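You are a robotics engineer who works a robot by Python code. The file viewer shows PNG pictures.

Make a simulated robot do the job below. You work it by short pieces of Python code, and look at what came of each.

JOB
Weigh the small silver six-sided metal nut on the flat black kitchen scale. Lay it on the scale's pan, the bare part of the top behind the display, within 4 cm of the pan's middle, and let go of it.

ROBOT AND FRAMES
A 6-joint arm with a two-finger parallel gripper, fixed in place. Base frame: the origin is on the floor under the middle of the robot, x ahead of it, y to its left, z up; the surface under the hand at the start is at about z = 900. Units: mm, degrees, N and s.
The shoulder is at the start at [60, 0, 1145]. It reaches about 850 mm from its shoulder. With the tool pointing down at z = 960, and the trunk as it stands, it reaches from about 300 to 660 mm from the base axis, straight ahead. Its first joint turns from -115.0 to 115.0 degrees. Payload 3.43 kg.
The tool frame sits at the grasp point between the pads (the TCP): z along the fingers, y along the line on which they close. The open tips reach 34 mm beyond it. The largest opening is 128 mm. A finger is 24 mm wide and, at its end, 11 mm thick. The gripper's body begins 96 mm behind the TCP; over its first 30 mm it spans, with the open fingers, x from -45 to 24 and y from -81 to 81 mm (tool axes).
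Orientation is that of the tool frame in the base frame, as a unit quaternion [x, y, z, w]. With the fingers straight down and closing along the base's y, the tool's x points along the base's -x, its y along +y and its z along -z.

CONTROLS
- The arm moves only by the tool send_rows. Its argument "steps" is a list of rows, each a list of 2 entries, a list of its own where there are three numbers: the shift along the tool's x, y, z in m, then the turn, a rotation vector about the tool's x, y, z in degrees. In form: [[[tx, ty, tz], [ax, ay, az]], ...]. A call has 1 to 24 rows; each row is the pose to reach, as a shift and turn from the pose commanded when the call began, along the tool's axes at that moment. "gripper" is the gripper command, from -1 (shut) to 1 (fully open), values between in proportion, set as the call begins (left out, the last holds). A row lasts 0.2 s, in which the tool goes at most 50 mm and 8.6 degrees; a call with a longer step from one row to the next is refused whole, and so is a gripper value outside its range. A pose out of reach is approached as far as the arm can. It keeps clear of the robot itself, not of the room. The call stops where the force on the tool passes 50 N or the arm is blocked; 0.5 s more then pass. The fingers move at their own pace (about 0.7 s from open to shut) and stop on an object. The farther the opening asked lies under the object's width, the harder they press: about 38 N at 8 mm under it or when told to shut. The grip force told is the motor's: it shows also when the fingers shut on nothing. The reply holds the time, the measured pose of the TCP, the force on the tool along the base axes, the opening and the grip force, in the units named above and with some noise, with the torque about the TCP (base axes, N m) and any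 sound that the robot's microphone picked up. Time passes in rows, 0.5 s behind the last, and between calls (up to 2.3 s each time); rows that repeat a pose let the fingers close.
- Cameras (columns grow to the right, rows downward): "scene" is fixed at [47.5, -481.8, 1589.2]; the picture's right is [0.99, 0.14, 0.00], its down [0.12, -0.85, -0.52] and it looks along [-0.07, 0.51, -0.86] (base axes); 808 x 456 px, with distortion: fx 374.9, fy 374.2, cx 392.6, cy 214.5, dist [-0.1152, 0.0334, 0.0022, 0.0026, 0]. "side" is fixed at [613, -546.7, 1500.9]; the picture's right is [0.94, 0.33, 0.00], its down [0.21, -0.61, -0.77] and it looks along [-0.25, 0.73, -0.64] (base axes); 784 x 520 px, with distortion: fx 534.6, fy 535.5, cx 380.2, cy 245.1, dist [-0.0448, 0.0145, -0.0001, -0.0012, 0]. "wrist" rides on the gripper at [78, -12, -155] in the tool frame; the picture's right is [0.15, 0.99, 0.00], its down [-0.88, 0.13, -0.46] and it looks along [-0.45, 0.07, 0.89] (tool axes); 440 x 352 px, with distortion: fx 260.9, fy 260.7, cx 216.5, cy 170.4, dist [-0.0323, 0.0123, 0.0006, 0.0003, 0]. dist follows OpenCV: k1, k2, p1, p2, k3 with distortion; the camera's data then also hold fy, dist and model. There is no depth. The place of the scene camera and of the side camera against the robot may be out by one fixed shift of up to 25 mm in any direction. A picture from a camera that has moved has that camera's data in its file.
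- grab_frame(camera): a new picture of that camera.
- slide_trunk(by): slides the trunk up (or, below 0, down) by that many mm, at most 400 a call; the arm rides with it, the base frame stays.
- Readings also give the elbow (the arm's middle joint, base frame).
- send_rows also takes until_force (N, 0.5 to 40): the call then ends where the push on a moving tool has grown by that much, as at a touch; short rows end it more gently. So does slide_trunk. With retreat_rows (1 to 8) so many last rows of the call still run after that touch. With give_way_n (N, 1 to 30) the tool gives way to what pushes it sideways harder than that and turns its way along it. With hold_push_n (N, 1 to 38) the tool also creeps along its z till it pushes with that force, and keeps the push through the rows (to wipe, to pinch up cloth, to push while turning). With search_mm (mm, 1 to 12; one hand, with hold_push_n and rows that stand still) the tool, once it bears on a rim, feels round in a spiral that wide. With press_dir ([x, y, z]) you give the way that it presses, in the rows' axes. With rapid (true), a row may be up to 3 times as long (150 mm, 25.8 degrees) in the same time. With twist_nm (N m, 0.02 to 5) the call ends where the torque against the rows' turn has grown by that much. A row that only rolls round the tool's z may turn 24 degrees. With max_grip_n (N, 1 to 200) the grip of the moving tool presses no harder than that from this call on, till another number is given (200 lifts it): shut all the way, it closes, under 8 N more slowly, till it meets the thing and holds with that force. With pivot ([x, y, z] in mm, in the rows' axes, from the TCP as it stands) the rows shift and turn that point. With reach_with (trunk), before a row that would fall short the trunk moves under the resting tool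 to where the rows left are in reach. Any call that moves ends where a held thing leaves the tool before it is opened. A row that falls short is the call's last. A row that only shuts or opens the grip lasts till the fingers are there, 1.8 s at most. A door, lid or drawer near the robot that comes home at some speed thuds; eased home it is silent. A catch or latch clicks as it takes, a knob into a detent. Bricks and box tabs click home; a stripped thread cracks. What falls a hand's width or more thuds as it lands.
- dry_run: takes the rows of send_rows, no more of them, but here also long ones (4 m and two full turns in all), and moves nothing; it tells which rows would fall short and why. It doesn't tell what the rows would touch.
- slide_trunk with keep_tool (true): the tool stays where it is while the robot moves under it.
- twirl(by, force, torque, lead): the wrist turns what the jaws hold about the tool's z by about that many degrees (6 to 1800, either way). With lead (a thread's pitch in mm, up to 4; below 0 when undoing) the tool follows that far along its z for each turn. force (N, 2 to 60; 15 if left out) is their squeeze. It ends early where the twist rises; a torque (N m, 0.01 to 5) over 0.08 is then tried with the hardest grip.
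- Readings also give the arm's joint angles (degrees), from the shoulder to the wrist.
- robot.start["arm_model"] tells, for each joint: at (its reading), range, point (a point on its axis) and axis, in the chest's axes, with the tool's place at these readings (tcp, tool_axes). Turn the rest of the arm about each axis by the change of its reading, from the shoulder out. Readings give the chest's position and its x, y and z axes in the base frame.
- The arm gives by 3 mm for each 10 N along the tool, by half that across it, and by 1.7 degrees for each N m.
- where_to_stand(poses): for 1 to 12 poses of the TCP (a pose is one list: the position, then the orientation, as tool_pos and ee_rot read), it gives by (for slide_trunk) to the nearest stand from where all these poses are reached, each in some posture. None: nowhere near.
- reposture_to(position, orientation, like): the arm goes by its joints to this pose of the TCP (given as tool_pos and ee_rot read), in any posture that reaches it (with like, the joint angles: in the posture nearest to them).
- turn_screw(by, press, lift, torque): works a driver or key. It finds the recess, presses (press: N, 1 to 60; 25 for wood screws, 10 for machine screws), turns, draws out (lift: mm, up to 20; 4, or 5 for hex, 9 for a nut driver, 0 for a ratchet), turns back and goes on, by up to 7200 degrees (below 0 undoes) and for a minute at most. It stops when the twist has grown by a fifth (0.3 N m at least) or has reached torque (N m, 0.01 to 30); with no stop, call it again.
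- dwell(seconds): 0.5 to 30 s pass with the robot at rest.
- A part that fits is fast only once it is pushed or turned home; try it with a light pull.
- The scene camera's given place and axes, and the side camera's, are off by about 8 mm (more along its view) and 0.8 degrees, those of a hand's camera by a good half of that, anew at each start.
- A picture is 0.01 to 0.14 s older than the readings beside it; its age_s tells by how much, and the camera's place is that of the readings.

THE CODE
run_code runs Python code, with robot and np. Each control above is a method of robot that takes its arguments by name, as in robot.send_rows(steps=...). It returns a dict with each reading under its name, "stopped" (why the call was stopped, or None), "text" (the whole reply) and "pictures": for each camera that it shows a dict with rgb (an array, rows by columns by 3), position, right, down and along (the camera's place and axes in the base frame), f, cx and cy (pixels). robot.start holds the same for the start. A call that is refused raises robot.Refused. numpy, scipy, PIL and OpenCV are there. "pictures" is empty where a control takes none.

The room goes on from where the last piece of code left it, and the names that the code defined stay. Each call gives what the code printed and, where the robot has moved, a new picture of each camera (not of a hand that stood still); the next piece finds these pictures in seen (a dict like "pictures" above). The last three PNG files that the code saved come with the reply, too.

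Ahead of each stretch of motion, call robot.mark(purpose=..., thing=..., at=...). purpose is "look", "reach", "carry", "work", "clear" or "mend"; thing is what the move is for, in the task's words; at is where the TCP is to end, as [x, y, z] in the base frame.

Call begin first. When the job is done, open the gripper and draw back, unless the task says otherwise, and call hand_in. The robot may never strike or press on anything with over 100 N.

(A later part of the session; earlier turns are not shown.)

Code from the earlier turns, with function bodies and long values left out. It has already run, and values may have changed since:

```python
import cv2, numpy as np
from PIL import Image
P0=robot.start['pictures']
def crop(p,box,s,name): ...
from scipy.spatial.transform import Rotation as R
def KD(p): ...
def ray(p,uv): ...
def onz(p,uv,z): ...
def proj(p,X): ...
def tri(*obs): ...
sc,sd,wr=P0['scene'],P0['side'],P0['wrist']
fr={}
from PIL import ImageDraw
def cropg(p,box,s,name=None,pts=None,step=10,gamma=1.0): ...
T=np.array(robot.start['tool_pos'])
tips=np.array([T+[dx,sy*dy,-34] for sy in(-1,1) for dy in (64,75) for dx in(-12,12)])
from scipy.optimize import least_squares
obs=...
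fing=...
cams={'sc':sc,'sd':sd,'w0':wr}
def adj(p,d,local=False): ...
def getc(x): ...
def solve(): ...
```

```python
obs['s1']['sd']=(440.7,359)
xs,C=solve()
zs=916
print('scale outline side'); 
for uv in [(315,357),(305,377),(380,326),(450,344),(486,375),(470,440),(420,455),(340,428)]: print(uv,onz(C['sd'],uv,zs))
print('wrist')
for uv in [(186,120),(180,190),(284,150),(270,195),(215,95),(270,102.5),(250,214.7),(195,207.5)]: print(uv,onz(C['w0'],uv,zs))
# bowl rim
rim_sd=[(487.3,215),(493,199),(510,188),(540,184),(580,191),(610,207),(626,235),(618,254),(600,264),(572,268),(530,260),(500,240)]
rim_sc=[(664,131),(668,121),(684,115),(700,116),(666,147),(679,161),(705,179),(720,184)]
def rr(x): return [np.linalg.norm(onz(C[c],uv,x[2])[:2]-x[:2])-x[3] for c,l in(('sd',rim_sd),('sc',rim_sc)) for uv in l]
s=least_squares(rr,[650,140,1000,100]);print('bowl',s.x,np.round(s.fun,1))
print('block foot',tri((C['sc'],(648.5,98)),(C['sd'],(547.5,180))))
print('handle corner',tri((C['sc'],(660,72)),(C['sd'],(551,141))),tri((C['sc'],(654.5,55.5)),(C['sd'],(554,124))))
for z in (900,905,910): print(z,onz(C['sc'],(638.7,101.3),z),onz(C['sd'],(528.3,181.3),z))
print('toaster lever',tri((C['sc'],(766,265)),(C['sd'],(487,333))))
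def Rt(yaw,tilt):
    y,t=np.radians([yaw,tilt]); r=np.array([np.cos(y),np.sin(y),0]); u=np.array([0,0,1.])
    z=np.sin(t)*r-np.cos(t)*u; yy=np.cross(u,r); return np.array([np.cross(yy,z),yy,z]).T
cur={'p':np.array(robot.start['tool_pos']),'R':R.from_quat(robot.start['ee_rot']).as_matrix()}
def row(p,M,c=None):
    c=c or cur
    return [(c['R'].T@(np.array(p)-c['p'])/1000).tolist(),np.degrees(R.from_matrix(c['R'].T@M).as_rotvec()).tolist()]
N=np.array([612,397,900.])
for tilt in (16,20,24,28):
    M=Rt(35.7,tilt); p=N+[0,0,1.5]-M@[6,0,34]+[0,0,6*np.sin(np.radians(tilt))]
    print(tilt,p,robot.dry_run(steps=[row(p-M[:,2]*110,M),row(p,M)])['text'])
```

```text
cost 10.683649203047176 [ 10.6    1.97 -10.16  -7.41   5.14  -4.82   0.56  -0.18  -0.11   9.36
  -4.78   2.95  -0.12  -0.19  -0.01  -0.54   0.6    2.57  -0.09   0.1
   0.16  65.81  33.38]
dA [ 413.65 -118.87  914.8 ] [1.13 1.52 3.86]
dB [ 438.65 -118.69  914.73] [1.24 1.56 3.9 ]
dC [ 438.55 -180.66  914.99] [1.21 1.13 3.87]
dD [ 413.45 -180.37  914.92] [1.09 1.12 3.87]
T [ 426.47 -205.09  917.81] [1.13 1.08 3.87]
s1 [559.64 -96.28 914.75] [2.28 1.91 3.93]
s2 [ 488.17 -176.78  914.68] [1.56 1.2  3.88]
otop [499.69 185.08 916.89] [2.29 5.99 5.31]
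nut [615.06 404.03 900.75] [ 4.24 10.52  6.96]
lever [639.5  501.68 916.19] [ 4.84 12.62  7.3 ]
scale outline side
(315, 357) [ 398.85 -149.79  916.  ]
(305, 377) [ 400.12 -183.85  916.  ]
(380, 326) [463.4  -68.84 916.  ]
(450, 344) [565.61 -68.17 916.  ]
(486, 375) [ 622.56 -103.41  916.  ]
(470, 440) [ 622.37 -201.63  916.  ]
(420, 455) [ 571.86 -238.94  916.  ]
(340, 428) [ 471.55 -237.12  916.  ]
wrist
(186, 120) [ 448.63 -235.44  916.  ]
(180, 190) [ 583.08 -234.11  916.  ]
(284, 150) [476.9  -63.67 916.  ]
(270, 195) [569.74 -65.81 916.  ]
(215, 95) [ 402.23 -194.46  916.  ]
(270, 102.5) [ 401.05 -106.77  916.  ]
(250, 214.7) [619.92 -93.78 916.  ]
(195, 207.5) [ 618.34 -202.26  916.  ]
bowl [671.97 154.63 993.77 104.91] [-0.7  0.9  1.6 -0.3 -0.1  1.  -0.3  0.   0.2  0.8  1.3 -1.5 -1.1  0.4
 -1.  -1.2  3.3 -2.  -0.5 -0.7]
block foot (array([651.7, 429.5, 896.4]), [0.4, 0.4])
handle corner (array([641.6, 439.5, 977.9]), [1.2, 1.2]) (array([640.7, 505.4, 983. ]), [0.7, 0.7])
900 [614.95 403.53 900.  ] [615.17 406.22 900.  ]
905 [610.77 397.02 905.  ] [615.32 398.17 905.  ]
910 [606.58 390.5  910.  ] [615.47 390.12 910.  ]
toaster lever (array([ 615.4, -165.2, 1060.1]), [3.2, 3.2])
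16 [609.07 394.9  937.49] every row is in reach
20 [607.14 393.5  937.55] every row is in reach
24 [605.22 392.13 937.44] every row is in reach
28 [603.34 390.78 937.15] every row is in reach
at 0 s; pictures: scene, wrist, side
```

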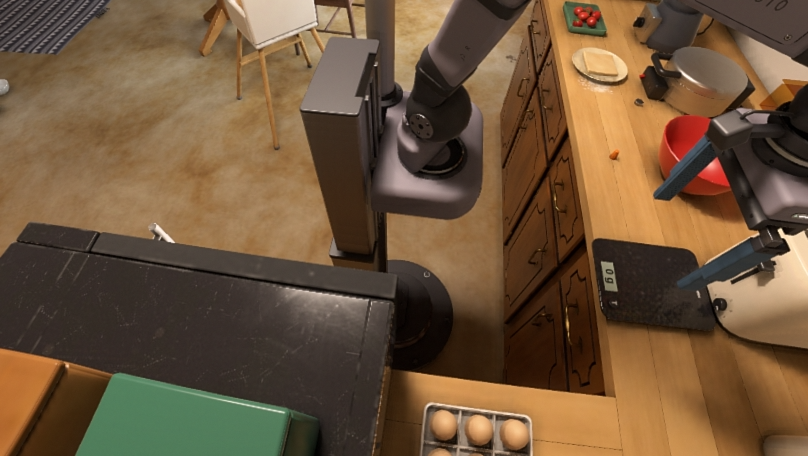

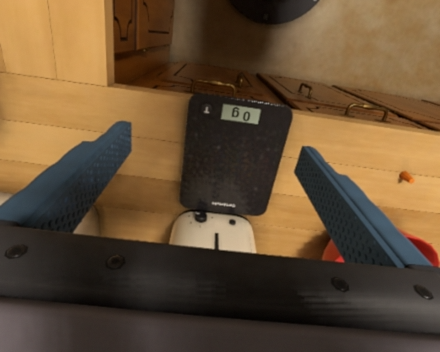

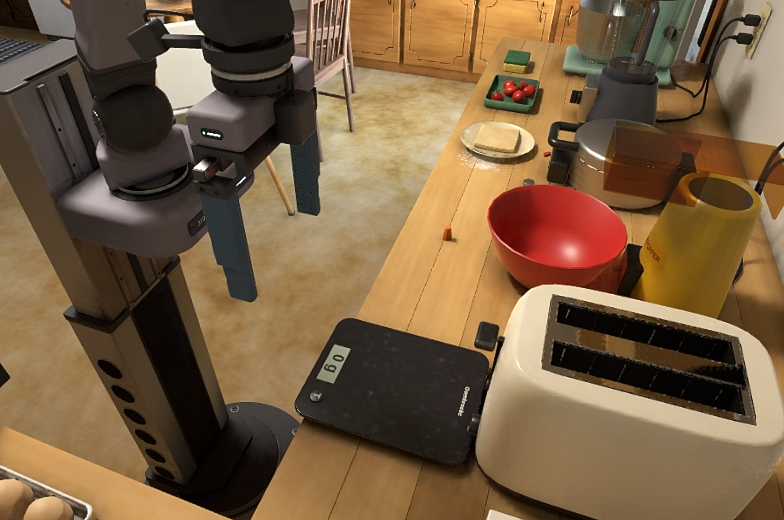

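```python
from scipy.spatial.transform import Slerp
def plan(ctrl,M1,n=None,vmax=44,ease=True,rot_window=(0,1)):
    pts=np.array([cur['p']]+[np.array(c,float) for c in ctrl]); ts=np.linspace(0,1,400)
    def bz(t):
        q=pts.copy()
        while len(q)>1: q=q[:-1]*(1-t)+q[1:]*t
        return q[0]
    B=np.array([bz(t) for t in ts]); L=np.r_[0,np.cumsum(np.linalg.norm(np.diff(B,axis=0),axis=1))]
    sl=Slerp([0,1],R.from_matrix([cur['R'],M1])); ang=np.degrees(R.from_matrix(cur['R'].T@M1).magnitude())
    for n in ([n] if n else range(2,25)):
        v=np.minimum(1,np.minimum(np.arange(n)+1,n-np.arange(n))/3.) if ease else np.ones(n)
        s=np.cumsum(v)/v.sum()
        if (v.max()/v.sum())*L[-1]<=vmax and (v.max()/v.sum())*ang/(rot_window[1]-rot_window[0])<=7.5: break
    out=[]
    for si in s:
        p=np.array([np.interp(si*L[-1],L,B[:,k]) for k in range(3)])
        out.append((p,sl(float(np.clip((si-rot_window[0])/(rot_window[1]-rot_window[0]),0,1))).as_matrix()))
    return out
def go(poses,**kw):
    global last
    r=robot.send_rows(steps=[row(p,M) for p,M in poses],**kw); last=r
    if r['stopped']: cur['p']=np.array(r['tool_pos'],float); cur['R']=R.from_quat(r['ee_rot']).as_matrix()
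    else: cur['p'],cur['R']=np.array(poses[-1][0]),poses[-1][1]
    print(r['text']); print('cmd',cur['p'],'rot err',np.degrees((R.from_matrix(cur['R']).inv()*R.from_quat(r['ee_rot'])).as_rotvec())); return r
def gcmd(w): return -1+2*w/128
M=Rt(35.7,18); G=np.array([609,396,937.]); A=G-M[:,2]*100
poses=plan([[470,150,1160],A-M[:,2]*70,A],M)
print(len(poses),np.array([p for p,_ in poses]))
d=robot.dry_run(steps=[row(p,m) for p,m in poses]); print(d['text'])
if 'every row is in reach' in d['text']:
    robot.mark(purpose='reach',thing='small silver six-sided metal nut',at=G.tolist())
    r=go(poses,gripper=gcmd(52))
```

```text
17 [[ 401.69 -179.71 1174.66]
 [ 407.62 -152.18 1173.2 ]
 [ 416.91 -110.99 1170.59]
 [ 426.69  -69.95 1167.41]
 [ 436.96  -29.09 1163.64]
 [ 447.73   11.59 1159.22]
 [ 459.01   52.04 1154.08]
 [ 470.8    92.23 1148.16]
 [ 483.13  132.12 1141.34]
 [ 496.01  171.64 1133.48]
 [ 509.47  210.7  1124.37]
 [ 523.53  249.14 1113.7 ]
 [ 538.22  286.7  1100.94]
 [ 553.56  322.8  1085.15]
 [ 569.43  355.84 1064.16]
 [ 579.68  373.19 1044.61]
 [ 583.91  377.97 1032.11]]
every row is in reach
clock: 3.9
tool_pos: [583.0, 377.7, 1035.1]
ee_rot: [-0.303, 0.94, 0.049, 0.148]
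force: [-0.8, -0.4, -0.4]
wrist_torque: [0.01, -0.01, -0.01]
width: 51.6
finger_force: 0.1
joint angles: [-35.8, 55.2, 0.0, 43.7, 0.0, 63.2, 0.1]
elbow: [274.1, 152.8, 1282.8]
joints allow a turn about the tool's z of: [170.0, -170.0]
trunk travel left (down, up): [-825.0, 165.0]
chest position: [-0.8, 0.5, 1144.6]
chest axes: [[1.0, 0.0, 0.0], [0.0, 1.0, 0.0], [0.0, 0.0, 1.0]]
cmd [ 583.91  377.97 1032.11] rot err [-0.15  0.06 -0.01]
at 4 s; pictures: scene, wrist, side
```

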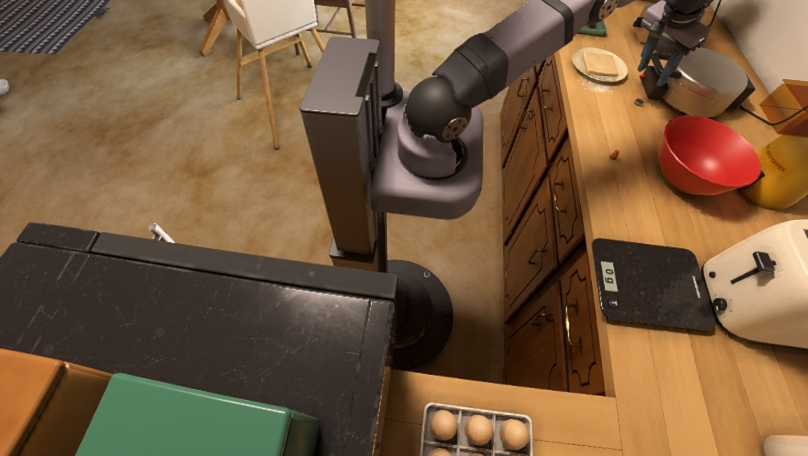

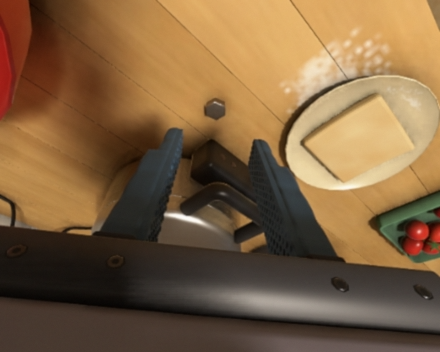

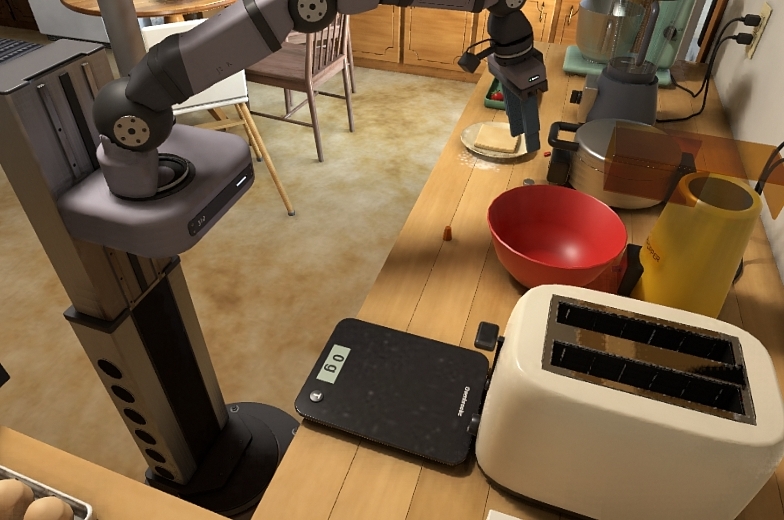

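```python
def avg(c,n=6):
    rs=[robot.grab_frame(camera=c) for i in range(n)]; ims=[r['pictures'][c] for r in rs]
    p=dict(ims[-1]); p['rgb']=np.mean([i['rgb'] for i in ims],0).astype(np.uint8)
    for k in ('position','right','down','along'): p[k]=np.mean([i[k] for i in ims],0)
    return p,rs[-1]
w1,r1=avg('wrist'); print(r1['text'],w1['position'],seen['wrist']['position'],last['pictures']['wrist']['position'])
sd1,_=avg('side'); sc1,_=avg('scene')
cropg(w1,(195,88,235,128),24,'a.png',step=5,gamma=.7)
cropg(w1,(140,20,440,260),4,'b.png',gamma=.8)
a=cropg(sd1,(490,100,590,200),8,gamma=.7); b=cropg(sc1,(605,20,705,120),8,gamma=.7)
im=Image.new('RGB',(1600,800)); im.paste(a,(0,0)); im.paste(b,(800,0)); im.save('c.png')
```

```text
Traceback (most recent call last):
  File "code7", line 7, in <module>
    w1,r1=avg('wrist'); print(r1['text'],w1['position'],seen['wrist']['position'],last['pictures']['wrist']['position'])
                                                                                  ~~~~~~~~~~~~~~~~^^^^^^^^^
KeyError: 'wrist'
at 4 s; pictures: none, as the robot has not moved
```

```python
print(r1['text'],w1['position'],seen['wrist']['position'])
sd1,_=avg('side'); sc1,_=avg('scene')
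cropg(w1,(195,88,235,128),24,'a.png',step=5,gamma=.7)
cropg(w1,(140,20,440,260),4,'b.png',gamma=.8)
a=cropg(sd1,(490,100,590,200),8,gamma=.7); b=cropg(sc1,(605,20,705,120),8,gamma=.7)
im=Image.new('RGB',(1600,800)); im.paste(a,(0,0)); im.paste(b,(800,0)); im.save('c.png')
Mq=R.from_quat(last['ee_rot']).as_matrix()
print(w1['position']-cur['R']@[78,-12,-155], np.array(wr['position'])-np.diag([-1,1,-1])@[78,-12,-155],T)
```

```text
taken [ 491.7  296.7 1159.1] [ 491.7  296.7 1159.1]
[ 583.84  377.68 1035.79] [ 398.6 -192.4 1177.6] [ 398.8 -193.5 1175.3]
at 4 s; pictures: a.png, b.png, c.png
```

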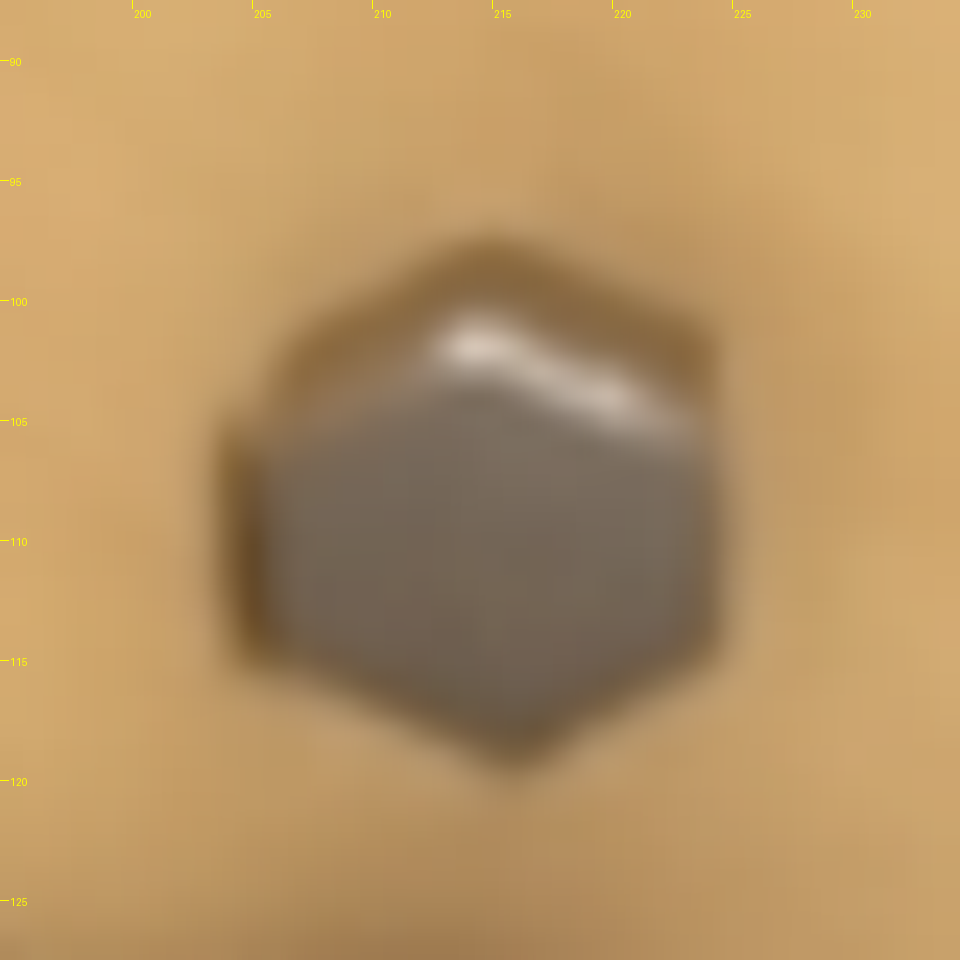

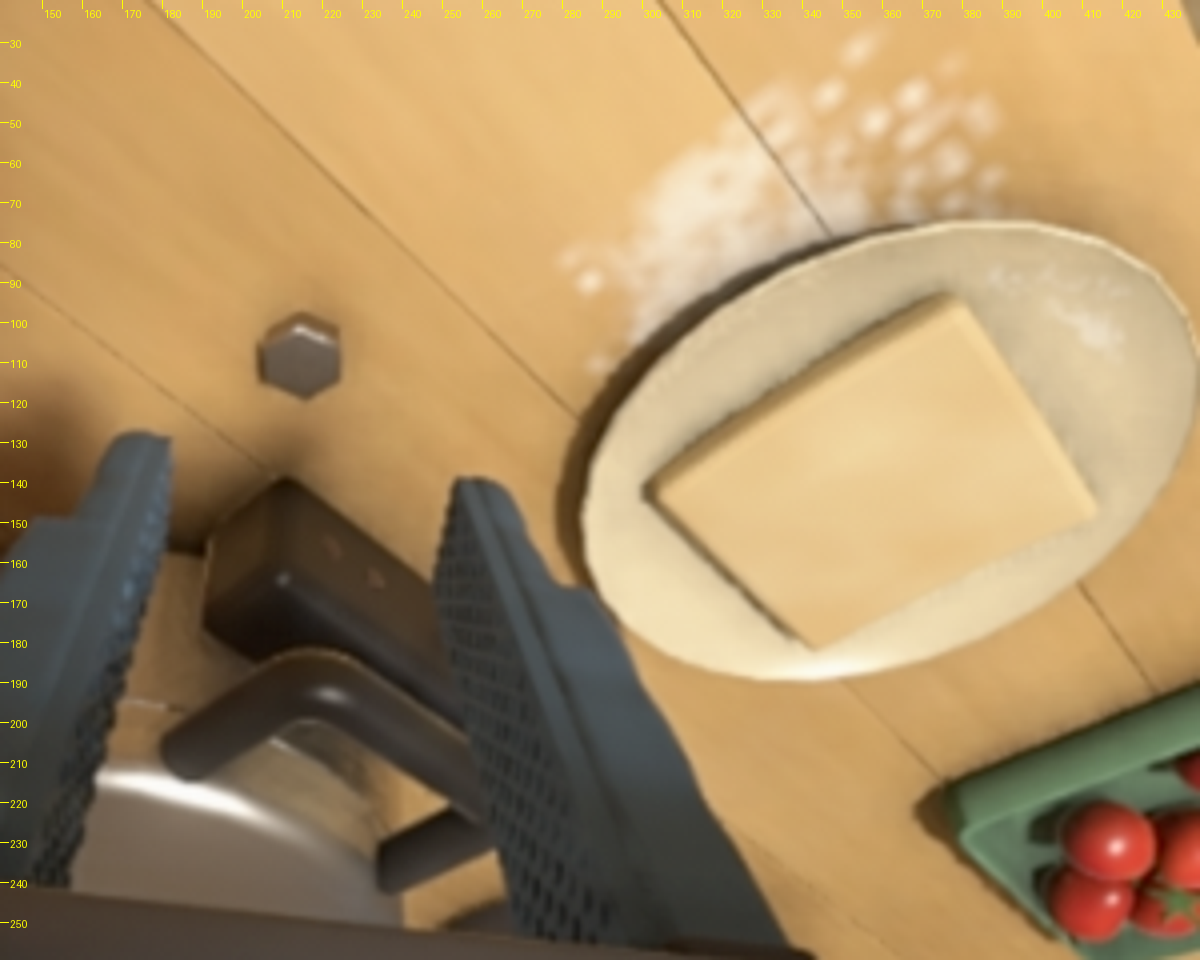

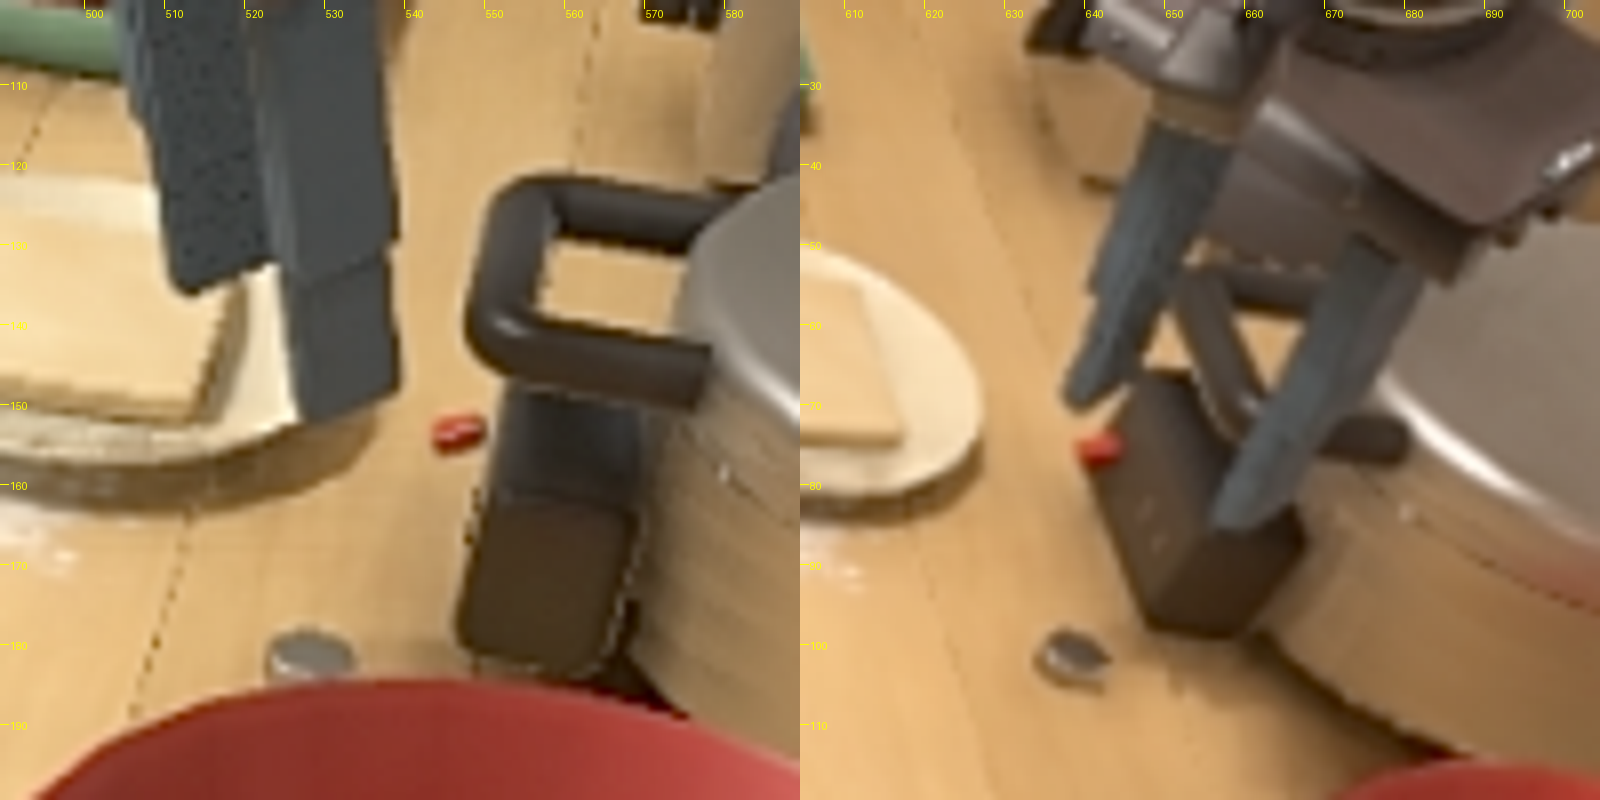

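```python
cams['w1']=w1
obs['nut']['w1']=(214.9,110.4)
obs['b1']={'w1':(303.8,142),'sd':(515.8,150),'sc':(617.1,73.5)}
obs['b2']={'w1':(344,182),'sd':(519.3,130.3),'sc':(611.9,54.5)}
obs['b3']={'w1':(414,147.5),'sd':(481.5,123.8),'sc':(583.5,50.7)}
obs['b4']={'w1':(378.3,94.5),'sd':(474,144.5),'sc':(588.1,71.1)}
T1=np.array([584,377.6,1034.3]); M1=cur['R'].copy()
fing2=[(T1,M1,51.6,(12,-1,0),'w1',(182.3,128.8)),(T1,M1,51.6,(12,1,0),'w1',(253.5,139.5)),(T1,M1,51.6,(-12,1,0),'w1',(248,163.3)),
(T1,M1,51.6,(12,1,0),'sd',(513.3,136.5)),(T1,M1,51.6,(12,-1,8),'sd',(527.6,152.3)),(T1,M1,51.6,(-12,-1,8),'sd',(539.4,148)),(T1,M1,51.6,(12,1,0),'sc',(639.5,70.6))]
def solve():
    names=list(obs)
    def res(x):
        C=getc(x); r=[x[:3]/14,x[3:6]/6,x[6:9]/.5,x[9:12]/6,x[12:15]/.5,x[15:18]/3,x[18:21]/.3,[(x[21]-65)/2,(x[22]-34)/1.]]
        X=dict(zip(names,x[23:].reshape(-1,3)))
        for n in names:
            for c,uv in obs[n].items(): r.append((proj(C[c],X[n])[0]-uv)/(1. if n[0]=='b' else .6))
        for (dx,sy),c,uv in fing: r.append((proj(C[c],T+[dx,sy*x[21],-x[22]])[0]-uv)/.8)
        for t,m,w,(dx,sy,o),c,uv in fing2: r.append((proj(C[c],t+m@[dx,sy*(w/2+x[21]-64+o),x[22]])[0]-uv)/1.)
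        r.append([(X[n][2]-X['dA'][2])/.7 for n in ['dB','dC','dD','s1','s2']])
        return np.concatenate(r)
    x0=np.r_[np.zeros(21),65,34,np.concatenate([tri(*[(cams[c],uv) for c,uv in obs[n].items()])[0] for n in names])]
    s=least_squares(res,x0); x=s.x; cov=np.linalg.inv(s.jac.T@s.jac); sdv=np.sqrt(np.diag(cov))
    print('cost',s.cost,x[:23]); print(np.round(s.fun[-19:-5],1))
    for n,X,e in zip(names,x[23:].reshape(-1,3),sdv[23:].reshape(-1,3)): print(n,X,e)
    return x,getc(x),dict(zip(names,x[23:].reshape(-1,3)))
xs,C,X=solve()
hexv=[(214.3,102),(224,105.5),(224.5,114.5),(215.7,119.5),(205.7,115.3),(205.3,106)]
V=np.array([onz(C['w1'],uv,X['nut'][2]) for uv in hexv]); c=V.mean(0); print(c,np.linalg.norm(V-c,axis=1),np.degrees(np.arctan2((V-c)[:,1],(V-c)[:,0]))%60)
for h in (5,6,7,8,10): print(h,proj(C['w1'],V[0]-[0,0,h]))
print('handle',tri((C['w1'],(221,194)),(C['sd'],(552.5,142)),(C['sc'],(660.5,72))))
print('foot',tri((C['w1'],(211.8,139)),(C['sd'],(547.5,180)),(C['sc'],(648.5,98))))
```

```text
cost 23.737346563698658 [ 10.46   1.98 -12.61  -8.12   5.41  -5.66   0.71   0.05  -0.09  10.04
  -5.04   3.35   0.09  -0.25  -0.17  -0.17   0.29   2.73  -0.2    0.07
   0.26  65.64  33.6 ]
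[ 0.5 -0.3  1.2 -1.1  0.4  3.  -1.1  0.   0.5  0.2  0.5 -0.8  0.   0.5]
dA [ 413.92 -118.84  916.22] [0.95 1.   2.33]
dB [ 438.85 -118.67  916.18] [0.98 1.03 2.37]
dC [ 438.77 -180.44  916.33] [1.   0.92 2.39]
dD [ 413.73 -180.15  916.25] [0.97 0.91 2.39]
T [ 426.75 -204.67  918.67] [0.99 0.95 2.61]
s1 [559.49 -96.32 916.32] [1.37 1.23 2.37]
s2 [ 488.26 -176.56  916.06] [1.13 0.96 2.39]
otop [499.21 181.76 921.22] [1.08 2.55 2.65]
nut [614.15 396.68 908.5 ] [1.1  1.18 2.11]
lever [637.34 493.69 923.56] [1.58 4.66 3.22]
b1 [569.48 497.55 915.35] [1.54 3.59 3.77]
b2 [567.07 585.25 920.94] [1.76 5.8  4.47]
b3 [481.35 584.77 921.85] [1.14 5.8  4.51]
b4 [481.93 496.28 914.89] [1.04 3.53 3.85]
[614.89 396.95 908.5 ] [10.64 11.89 11.67 11.66 12.14 11.79] [46.89 47.44 49.6  47.79 45.2  45.84]
5 [[214.53  99.61]]
6 [[214.57  99.14]]
7 [[214.61  98.67]]
8 [[214.66  98.21]]
10 [[214.74  97.29]]
handle (array([644.3, 438.3, 981.6]), [3.2, 1.4, 2.1])
foot (array([650. , 424. , 902.6]), [0.4, 0.4, 0.7])
at 4 s; pictures: none, as the robot has not moved
```

```python
yawG=47.2; MG=Rt(yawG,18); rG=np.array([np.cos(np.radians(yawG)),np.sin(np.radians(yawG)),0])
def grasp_pose(nxy,zt,clear=1.5,back=5.5):
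    corner=np.r_[nxy,zt+clear]-rG*back
    return corner-MG@[12,0,34]
G=grasp_pose([614.5,396.8],900); B=G-MG[:,2]*22
print(G,B)
poses=plan([B-MG[:,2]*30,B],MG,vmax=24)
d=robot.dry_run(steps=[row(p,m) for p,m in poses]+[row(G,MG)]); print(len(poses),d['text'])
if 'every row is in reach' in d['text']:
    robot.mark(purpose='reach',thing='small silver six-sided metal nut',at=G.tolist())
    r=go(poses,gripper=gcmd(42))
    w2,_=avg('wrist')
    cropg(w2,(160,90,280,190),10,'a.png',gamma=.7)
    print(w2['position']-MG@[78,-12,-155])
```

```text
[611.38 393.43 937.54] [606.76 388.44 958.47]
6 every row is in reach
clock: 5.5
tool_pos: [605.5, 388.4, 957.9]
ee_rot: [-0.394, 0.906, 0.063, 0.143]
force: [0.3, -0.4, -0.2]
wrist_torque: [-0.02, 0.01, 0.0]
width: 41.7
finger_force: 0.1
joint angles: [-34.0, 69.2, 0.0, 31.1, 4.6, 62.2, -14.6]
elbow: [299.2, 161.0, 1218.4]
joints allow a turn about the tool's z of: [180.0, -150.0]
trunk travel left (down, up): [-825.0, 165.0]
chest position: [-0.6, 0.7, 1144.6]
chest axes: [[1.0, 0.0, -0.0002], [0.0, 1.0, -0.0002], [0.0002, 0.0002, 1.0]]
cmd [606.76 388.44 958.47] rot err [-0.02  0.02  0.2 ]
[603.74 389.03 959.99]
at 6 s; pictures: scene, wrist, side, a.png
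```

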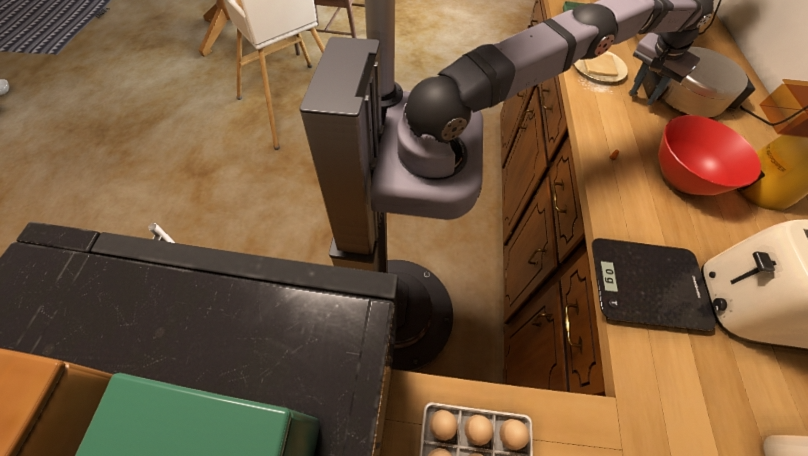

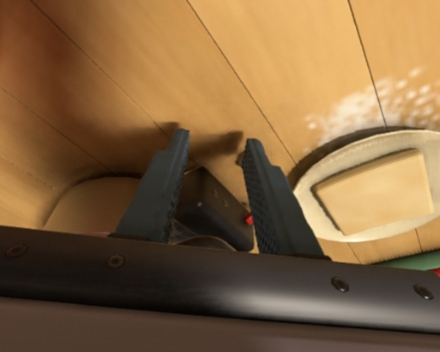

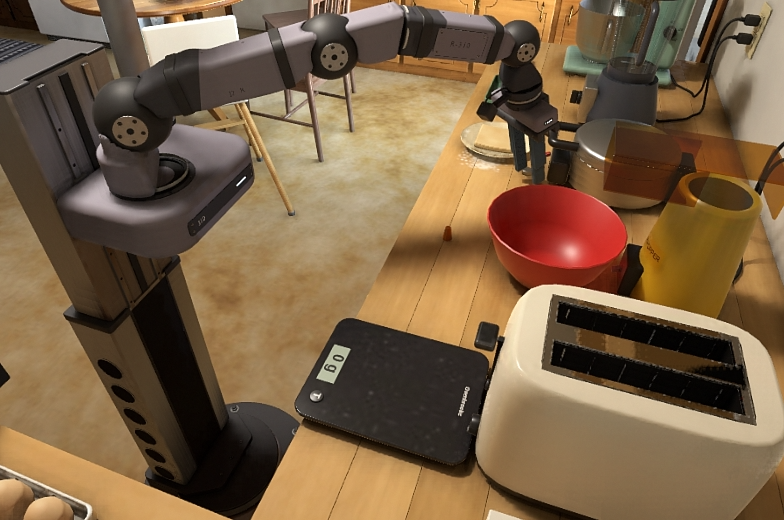

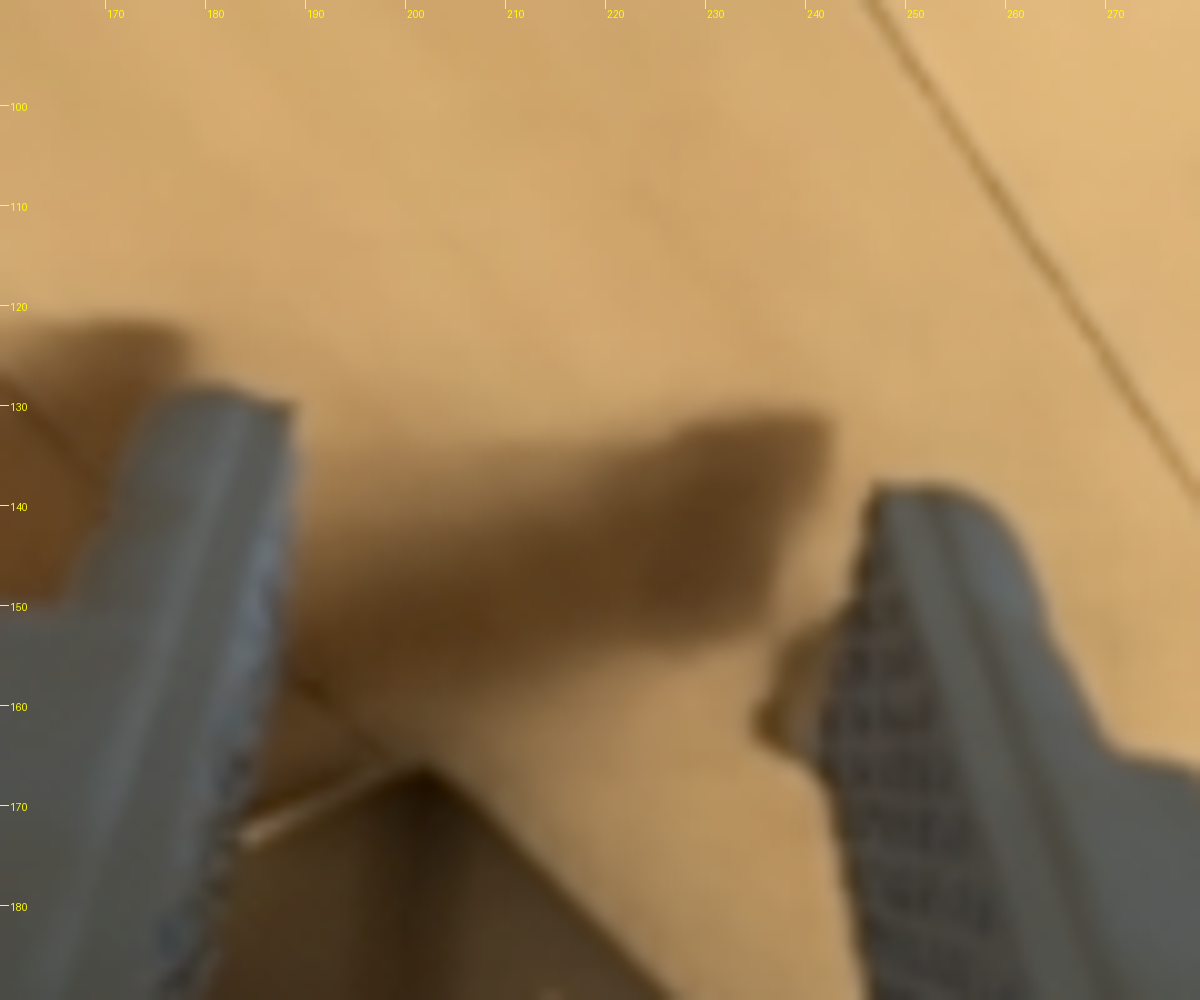

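```python
sd2,_=avg('side'); sc2,_=avg('scene')
cams['w2']=w2; C=getc(xs)
print('expected',proj(C['w2'],X['nut']),'foot',proj(C['w2'],[650,424,902.6]),'lever',proj(C['w2'],X['lever']),[proj(C['w2'],X[k]) for k in('b1','b2','b3','b4')])
print(onz(C['w2'],(236,163),902),onz(C['w2'],(238,154),902))
im=Image.new('RGB',(1440,1440))
im.paste(cropg(sd1,(500,140,560,200),12,gamma=.7),(0,0)); im.paste(cropg(sd2,(500,140,560,200),12,gamma=.7),(720,0))
im.paste(cropg(sc1,(610,65,670,125),12,gamma=.7),(0,720)); im.paste(cropg(sc2,(610,65,670,125),12,gamma=.7),(720,720)); im.save('b.png')
cropg(w2,(0,0,440,260),3,'c.png',gamma=.7,step=20)
```

```text
expected [[214.36 136.13]] foot [[200.68 167.68]] lever [[249.51 217.47]] [array([[312.78, 190.59]]), array([[343.75, 236.19]]), array([[431.33, 212.75]]), array([[415.17, 151.94]])]
[618.53 437.65 902.  ] [611.02 429.07 902.  ]
at 6 s; pictures: b.png, c.png
```

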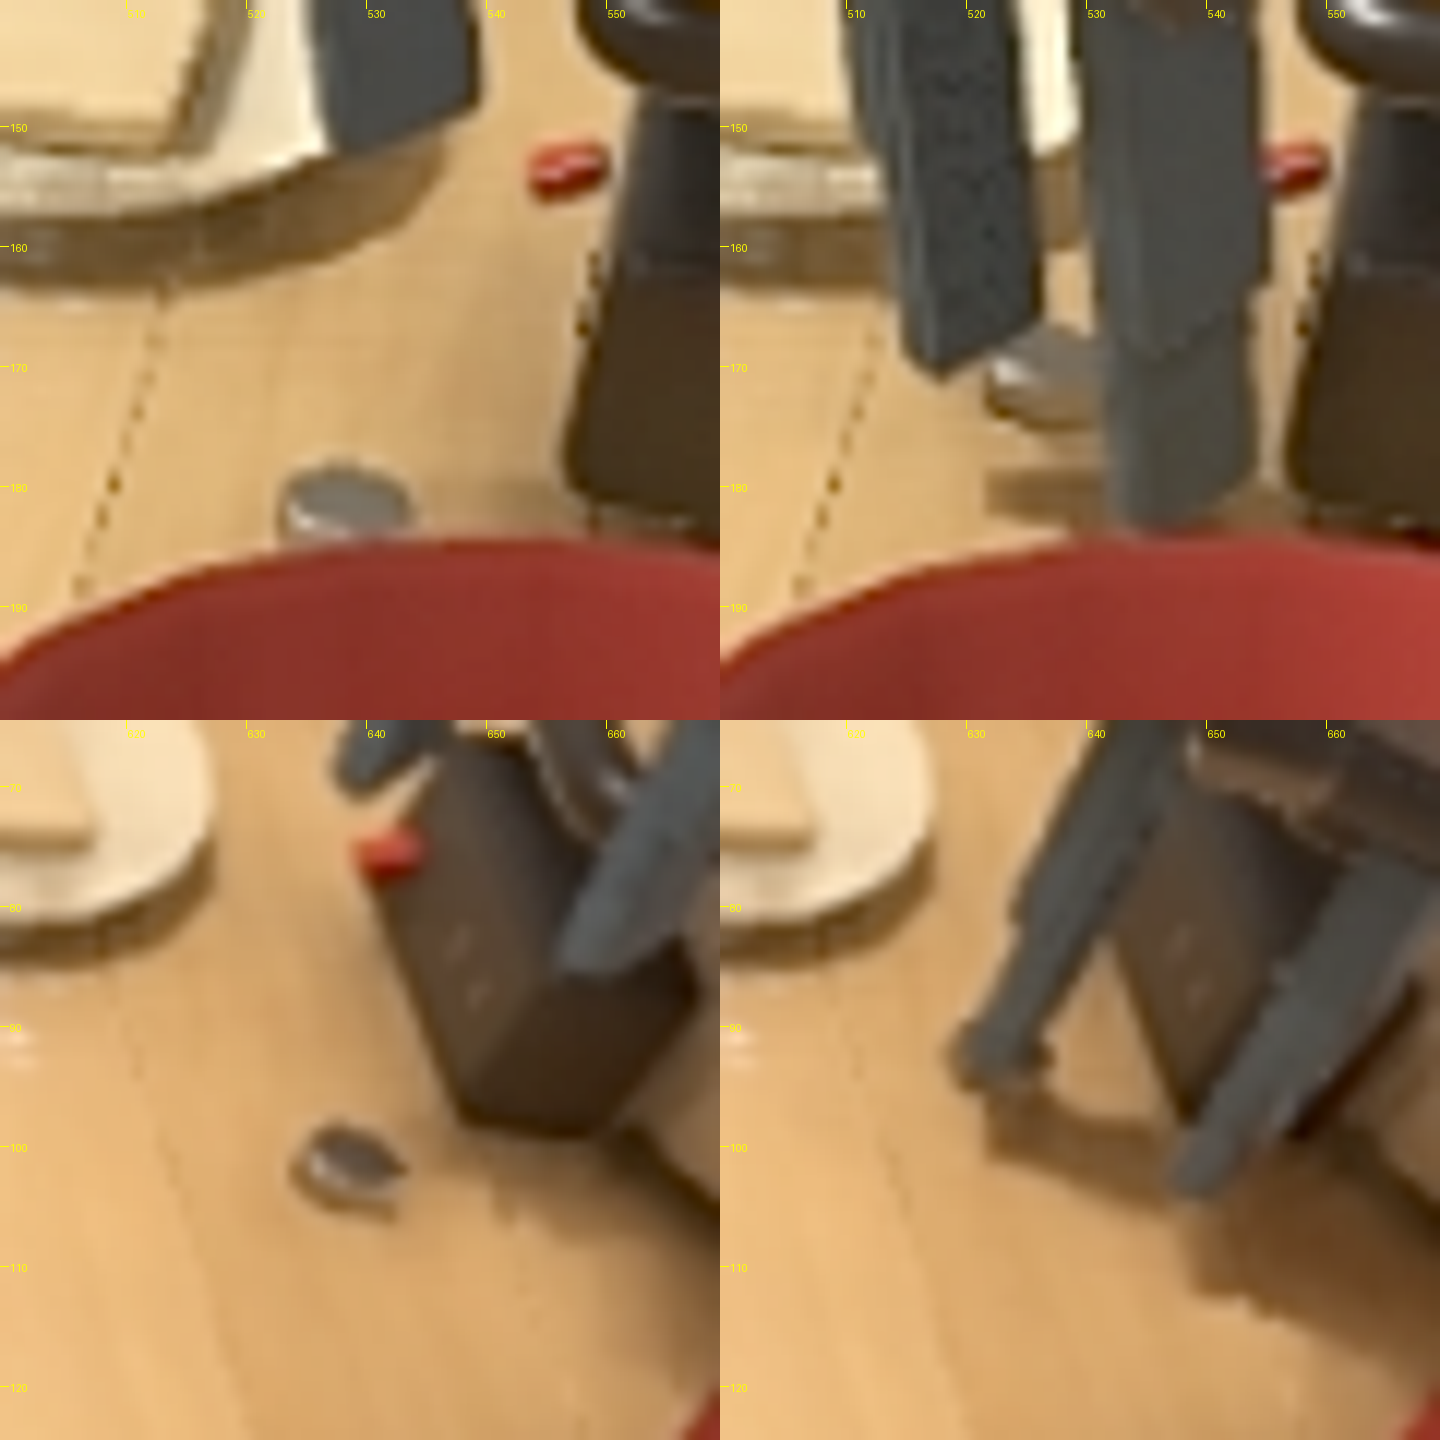

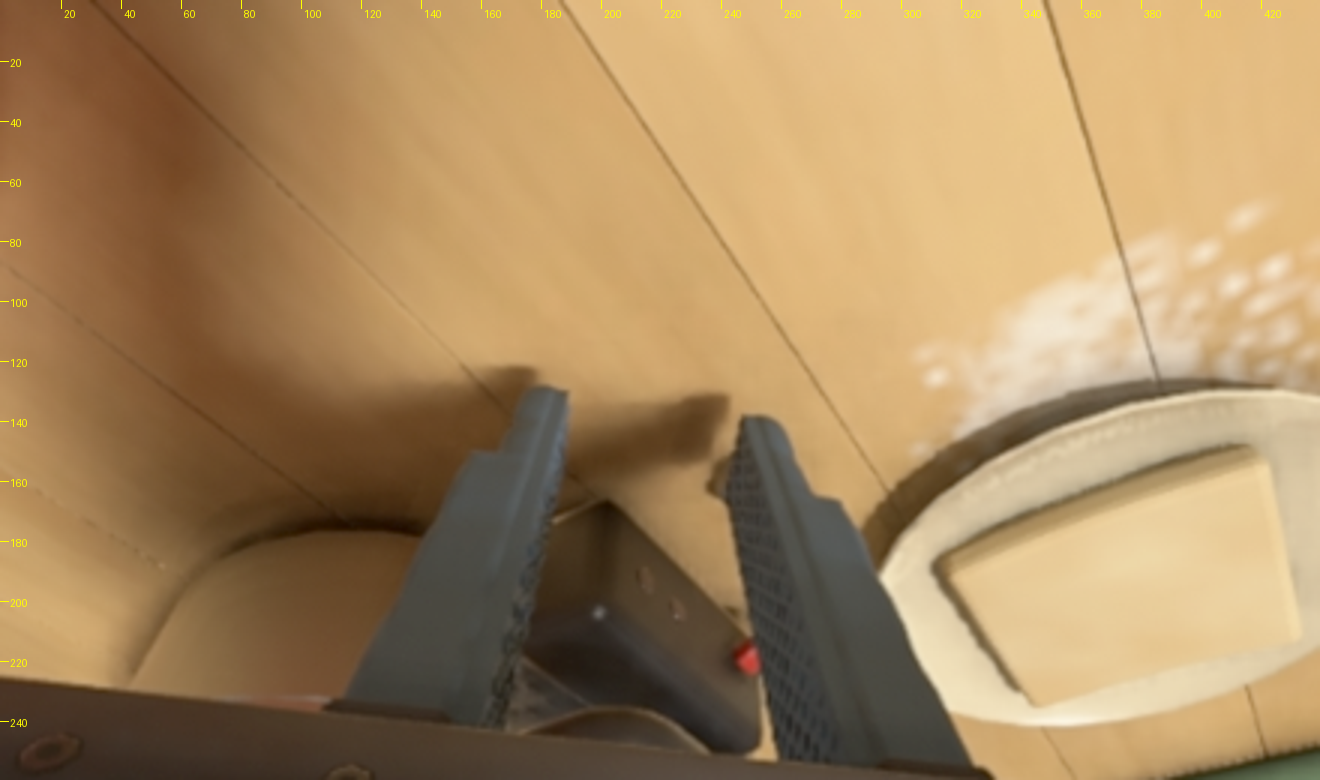

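```python
print('side',onz(C['sd'],(527.3,169.9),908.5)-onz(C['sd'],(528.2,181.3),908.5),'scene',onz(C['sc'],(633.1,91.9),908.5)-onz(C['sc'],(638.4,101.5),908.5))
print('block top corner',tri((C['w2'],(199,203.3)),(C['w1'],(210.3,164))))
for uv in [(203,166),(220,181),(238,197)]: print('block bottom',onz(C['w2'],uv,902))
print('lever',tri((C['w2'],(249,218)),(C['sd'],(546.8,153.7)),(C['sc'],(642,75.5))))
a=robot.dwell.__doc__
sd3,_=avg('side',3); print(np.abs(sd3['rgb'].astype(int)-sd2['rgb'])[160:185,515:540].mean())
# anything else changed?
df=np.abs(sd2['rgb'].astype(int)-fr['side']['rgb']).max(2).astype(np.uint8); Image.fromarray(np.clip(df*3.,0,255).astype(np.uint8)).save('a.png')
```

```text
side [-7.3 42.9  0. ] scene [-5.86 39.37  0.  ]
block top corner (array([650.9, 427.1, 944. ]), [0.9, 0.9])
block bottom [647.16 423.86 902.  ]
block bottom [645.39 450.14 902.  ]
block bottom [643.39 481.56 902.  ]
lever (array([637.6, 493.7, 923.8]), [0.5, 0.4, 0.3])
0.44053333333333333
at 6 s; pictures: a.png
```

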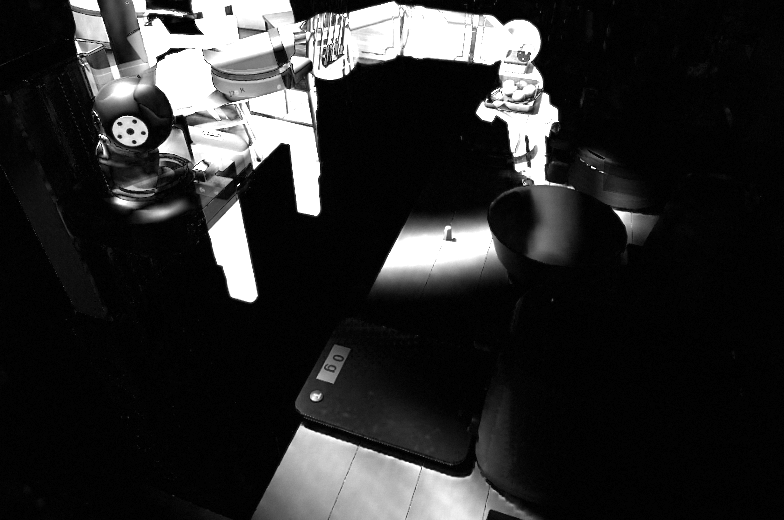

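```python
nxy=np.array([607.5,439.])
for tilt in (18,19,20,21,22,24):
    MG=Rt(yawG,tilt); G=grasp_pose(nxy,900,back=6)
    print(tilt,G,robot.dry_run(steps=[row(G-MG[:,2]*20,MG),row(G,MG),row(G+[4,3,0],MG)])['text'])
```

```text
18 [604.04 435.26 937.54] would fall short: row 1, 2, 3 (row 1: the arm is stretched; short by 22.0 mm and 0.0 degrees; no clear posture reaches the last pose from here; it does with the tool turned by [22.0, -20.0, 0.0] degrees about the base axes; with reach_with the robot looks for a place from which the rows are in reach)
19 [603.61 434.8  937.55] would fall short: row 1, 2, 3 (row 1: the arm is stretched; short by 15.0 mm and 0.0 degrees; no clear posture reaches the last pose from here; it does with the tool turned by [11.0, -10.0, 0.0] degrees about the base axes; with reach_with the robot looks for a place from which the rows are in reach)
20 [603.18 434.34 937.55] would fall short: row 2, 3 (row 2: the arm is stretched; short by 19.0 mm and 0.0 degrees; no clear posture reaches the last pose from here; it does with the tool turned by [11.0, -10.0, 0.0] degrees about the base axes; with reach_with the robot looks for a place from which the rows are in reach)
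21 [602.76 433.88 937.54] would fall short: row 3 (row 3: the arm is stretched; short by 7.0 mm and 0.0 degrees; no clear posture reaches the last pose from here; it does with the tool turned by [11.0, -10.0, 0.0] degrees about the base axes; with reach_with the robot looks for a place from which the rows are in reach)
22 [602.33 433.42 937.52] every row is in reach
24 [601.48 432.49 937.44] every row is in reach
at 6 s; pictures: scene, wrist, side
```

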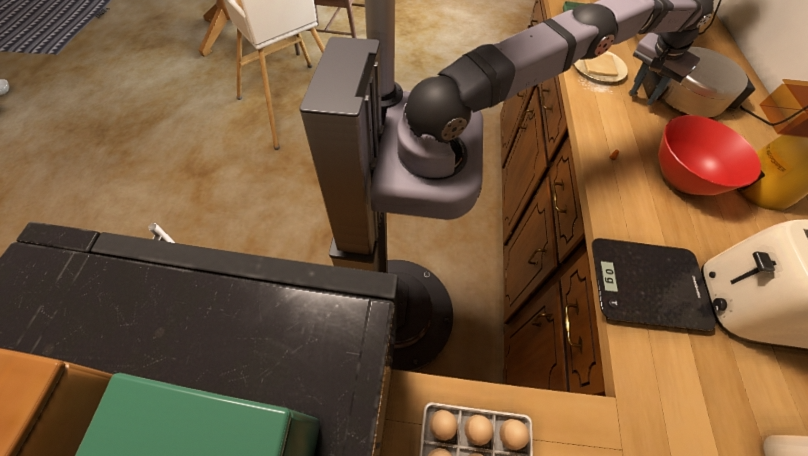

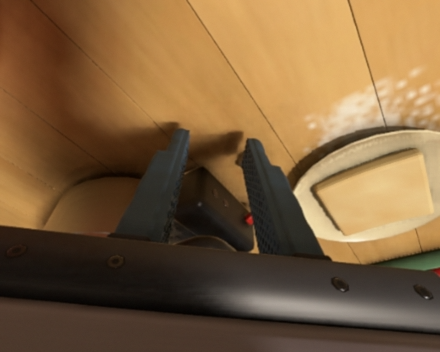

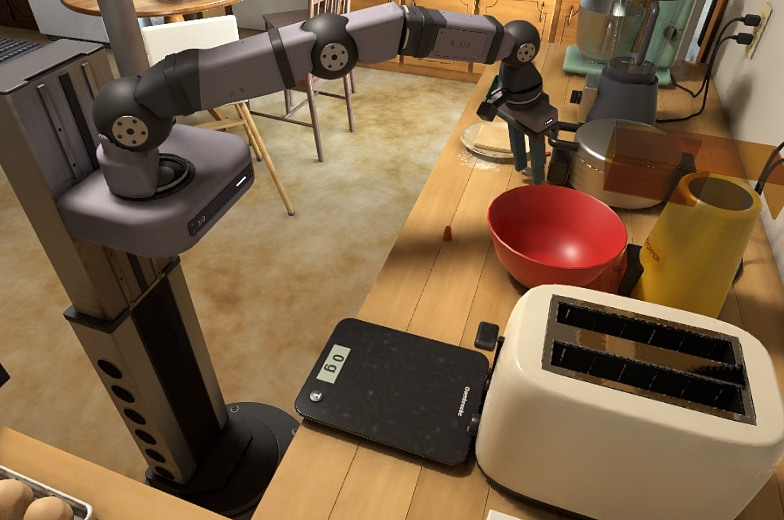

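```python
print('plate edge',[onz(C['w2'],uv,912) for uv in [(293,195),(302,175),(330,152)]])
MG=Rt(yawG,24); G=grasp_pose(nxy,900,back=5); B=G-MG[:,2]*22
poses=plan([(cur['p']+B)/2+[-5,0,3],B],MG,vmax=16)
d=robot.dry_run(steps=[row(p,m) for p,m in poses]+[row(G,MG)]); print(len(poses),G,B,d['text'])
if 'every row is in reach' in d['text']:
    robot.mark(purpose='reach',thing='small silver six-sided metal nut',at=G.tolist())
    r=go(poses,gripper=gcmd(34))
    w3,_=avg('wrist'); cams['w3']=w3; C=getc(xs)
    cropg(w3,(170,100,260,180),12,'a.png',gamma=.7,pts=proj(C['w3'],np.r_[nxy,908.5]),step=5)
    print(w3['position']-MG@[78,-12,-155])
```

```text
plate edge [array([589.14, 497.69, 912.  ]), array([570.69, 475.37, 912.  ]), array([540.34, 461.68, 912.  ])]
4 [602.16 433.23 937.44] [596.08 426.66 957.54] every row is in reach
clock: 6.7
tool_pos: [596.5, 426.9, 959.9]
ee_rot: [-0.39, 0.897, 0.083, 0.191]
force: [0.8, -0.7, -0.2]
wrist_torque: [0.0, 0.03, 0.0]
width: 33.9
finger_force: 0.1
joint angles: [-37.0, 64.6, 0.0, 41.8, 5.3, 50.1, -12.7]
elbow: [287.2, 170.3, 1240.8]
joints allow a turn about the tool's z of: [180.0, -160.0]
trunk travel left (down, up): [-825.0, 165.0]
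chest position: [-0.6, 0.5, 1144.6]
chest axes: [[1.0, 0.0, -0.0002], [0.0, 1.0, 0.0], [0.0002, 0.0, 1.0]]
cmd [596.08 426.66 957.54] rot err [ 0.09 -0.04  0.18]
[595.44 426.99 960.23]
at 7 s; pictures: scene, wrist, side, a.png
```

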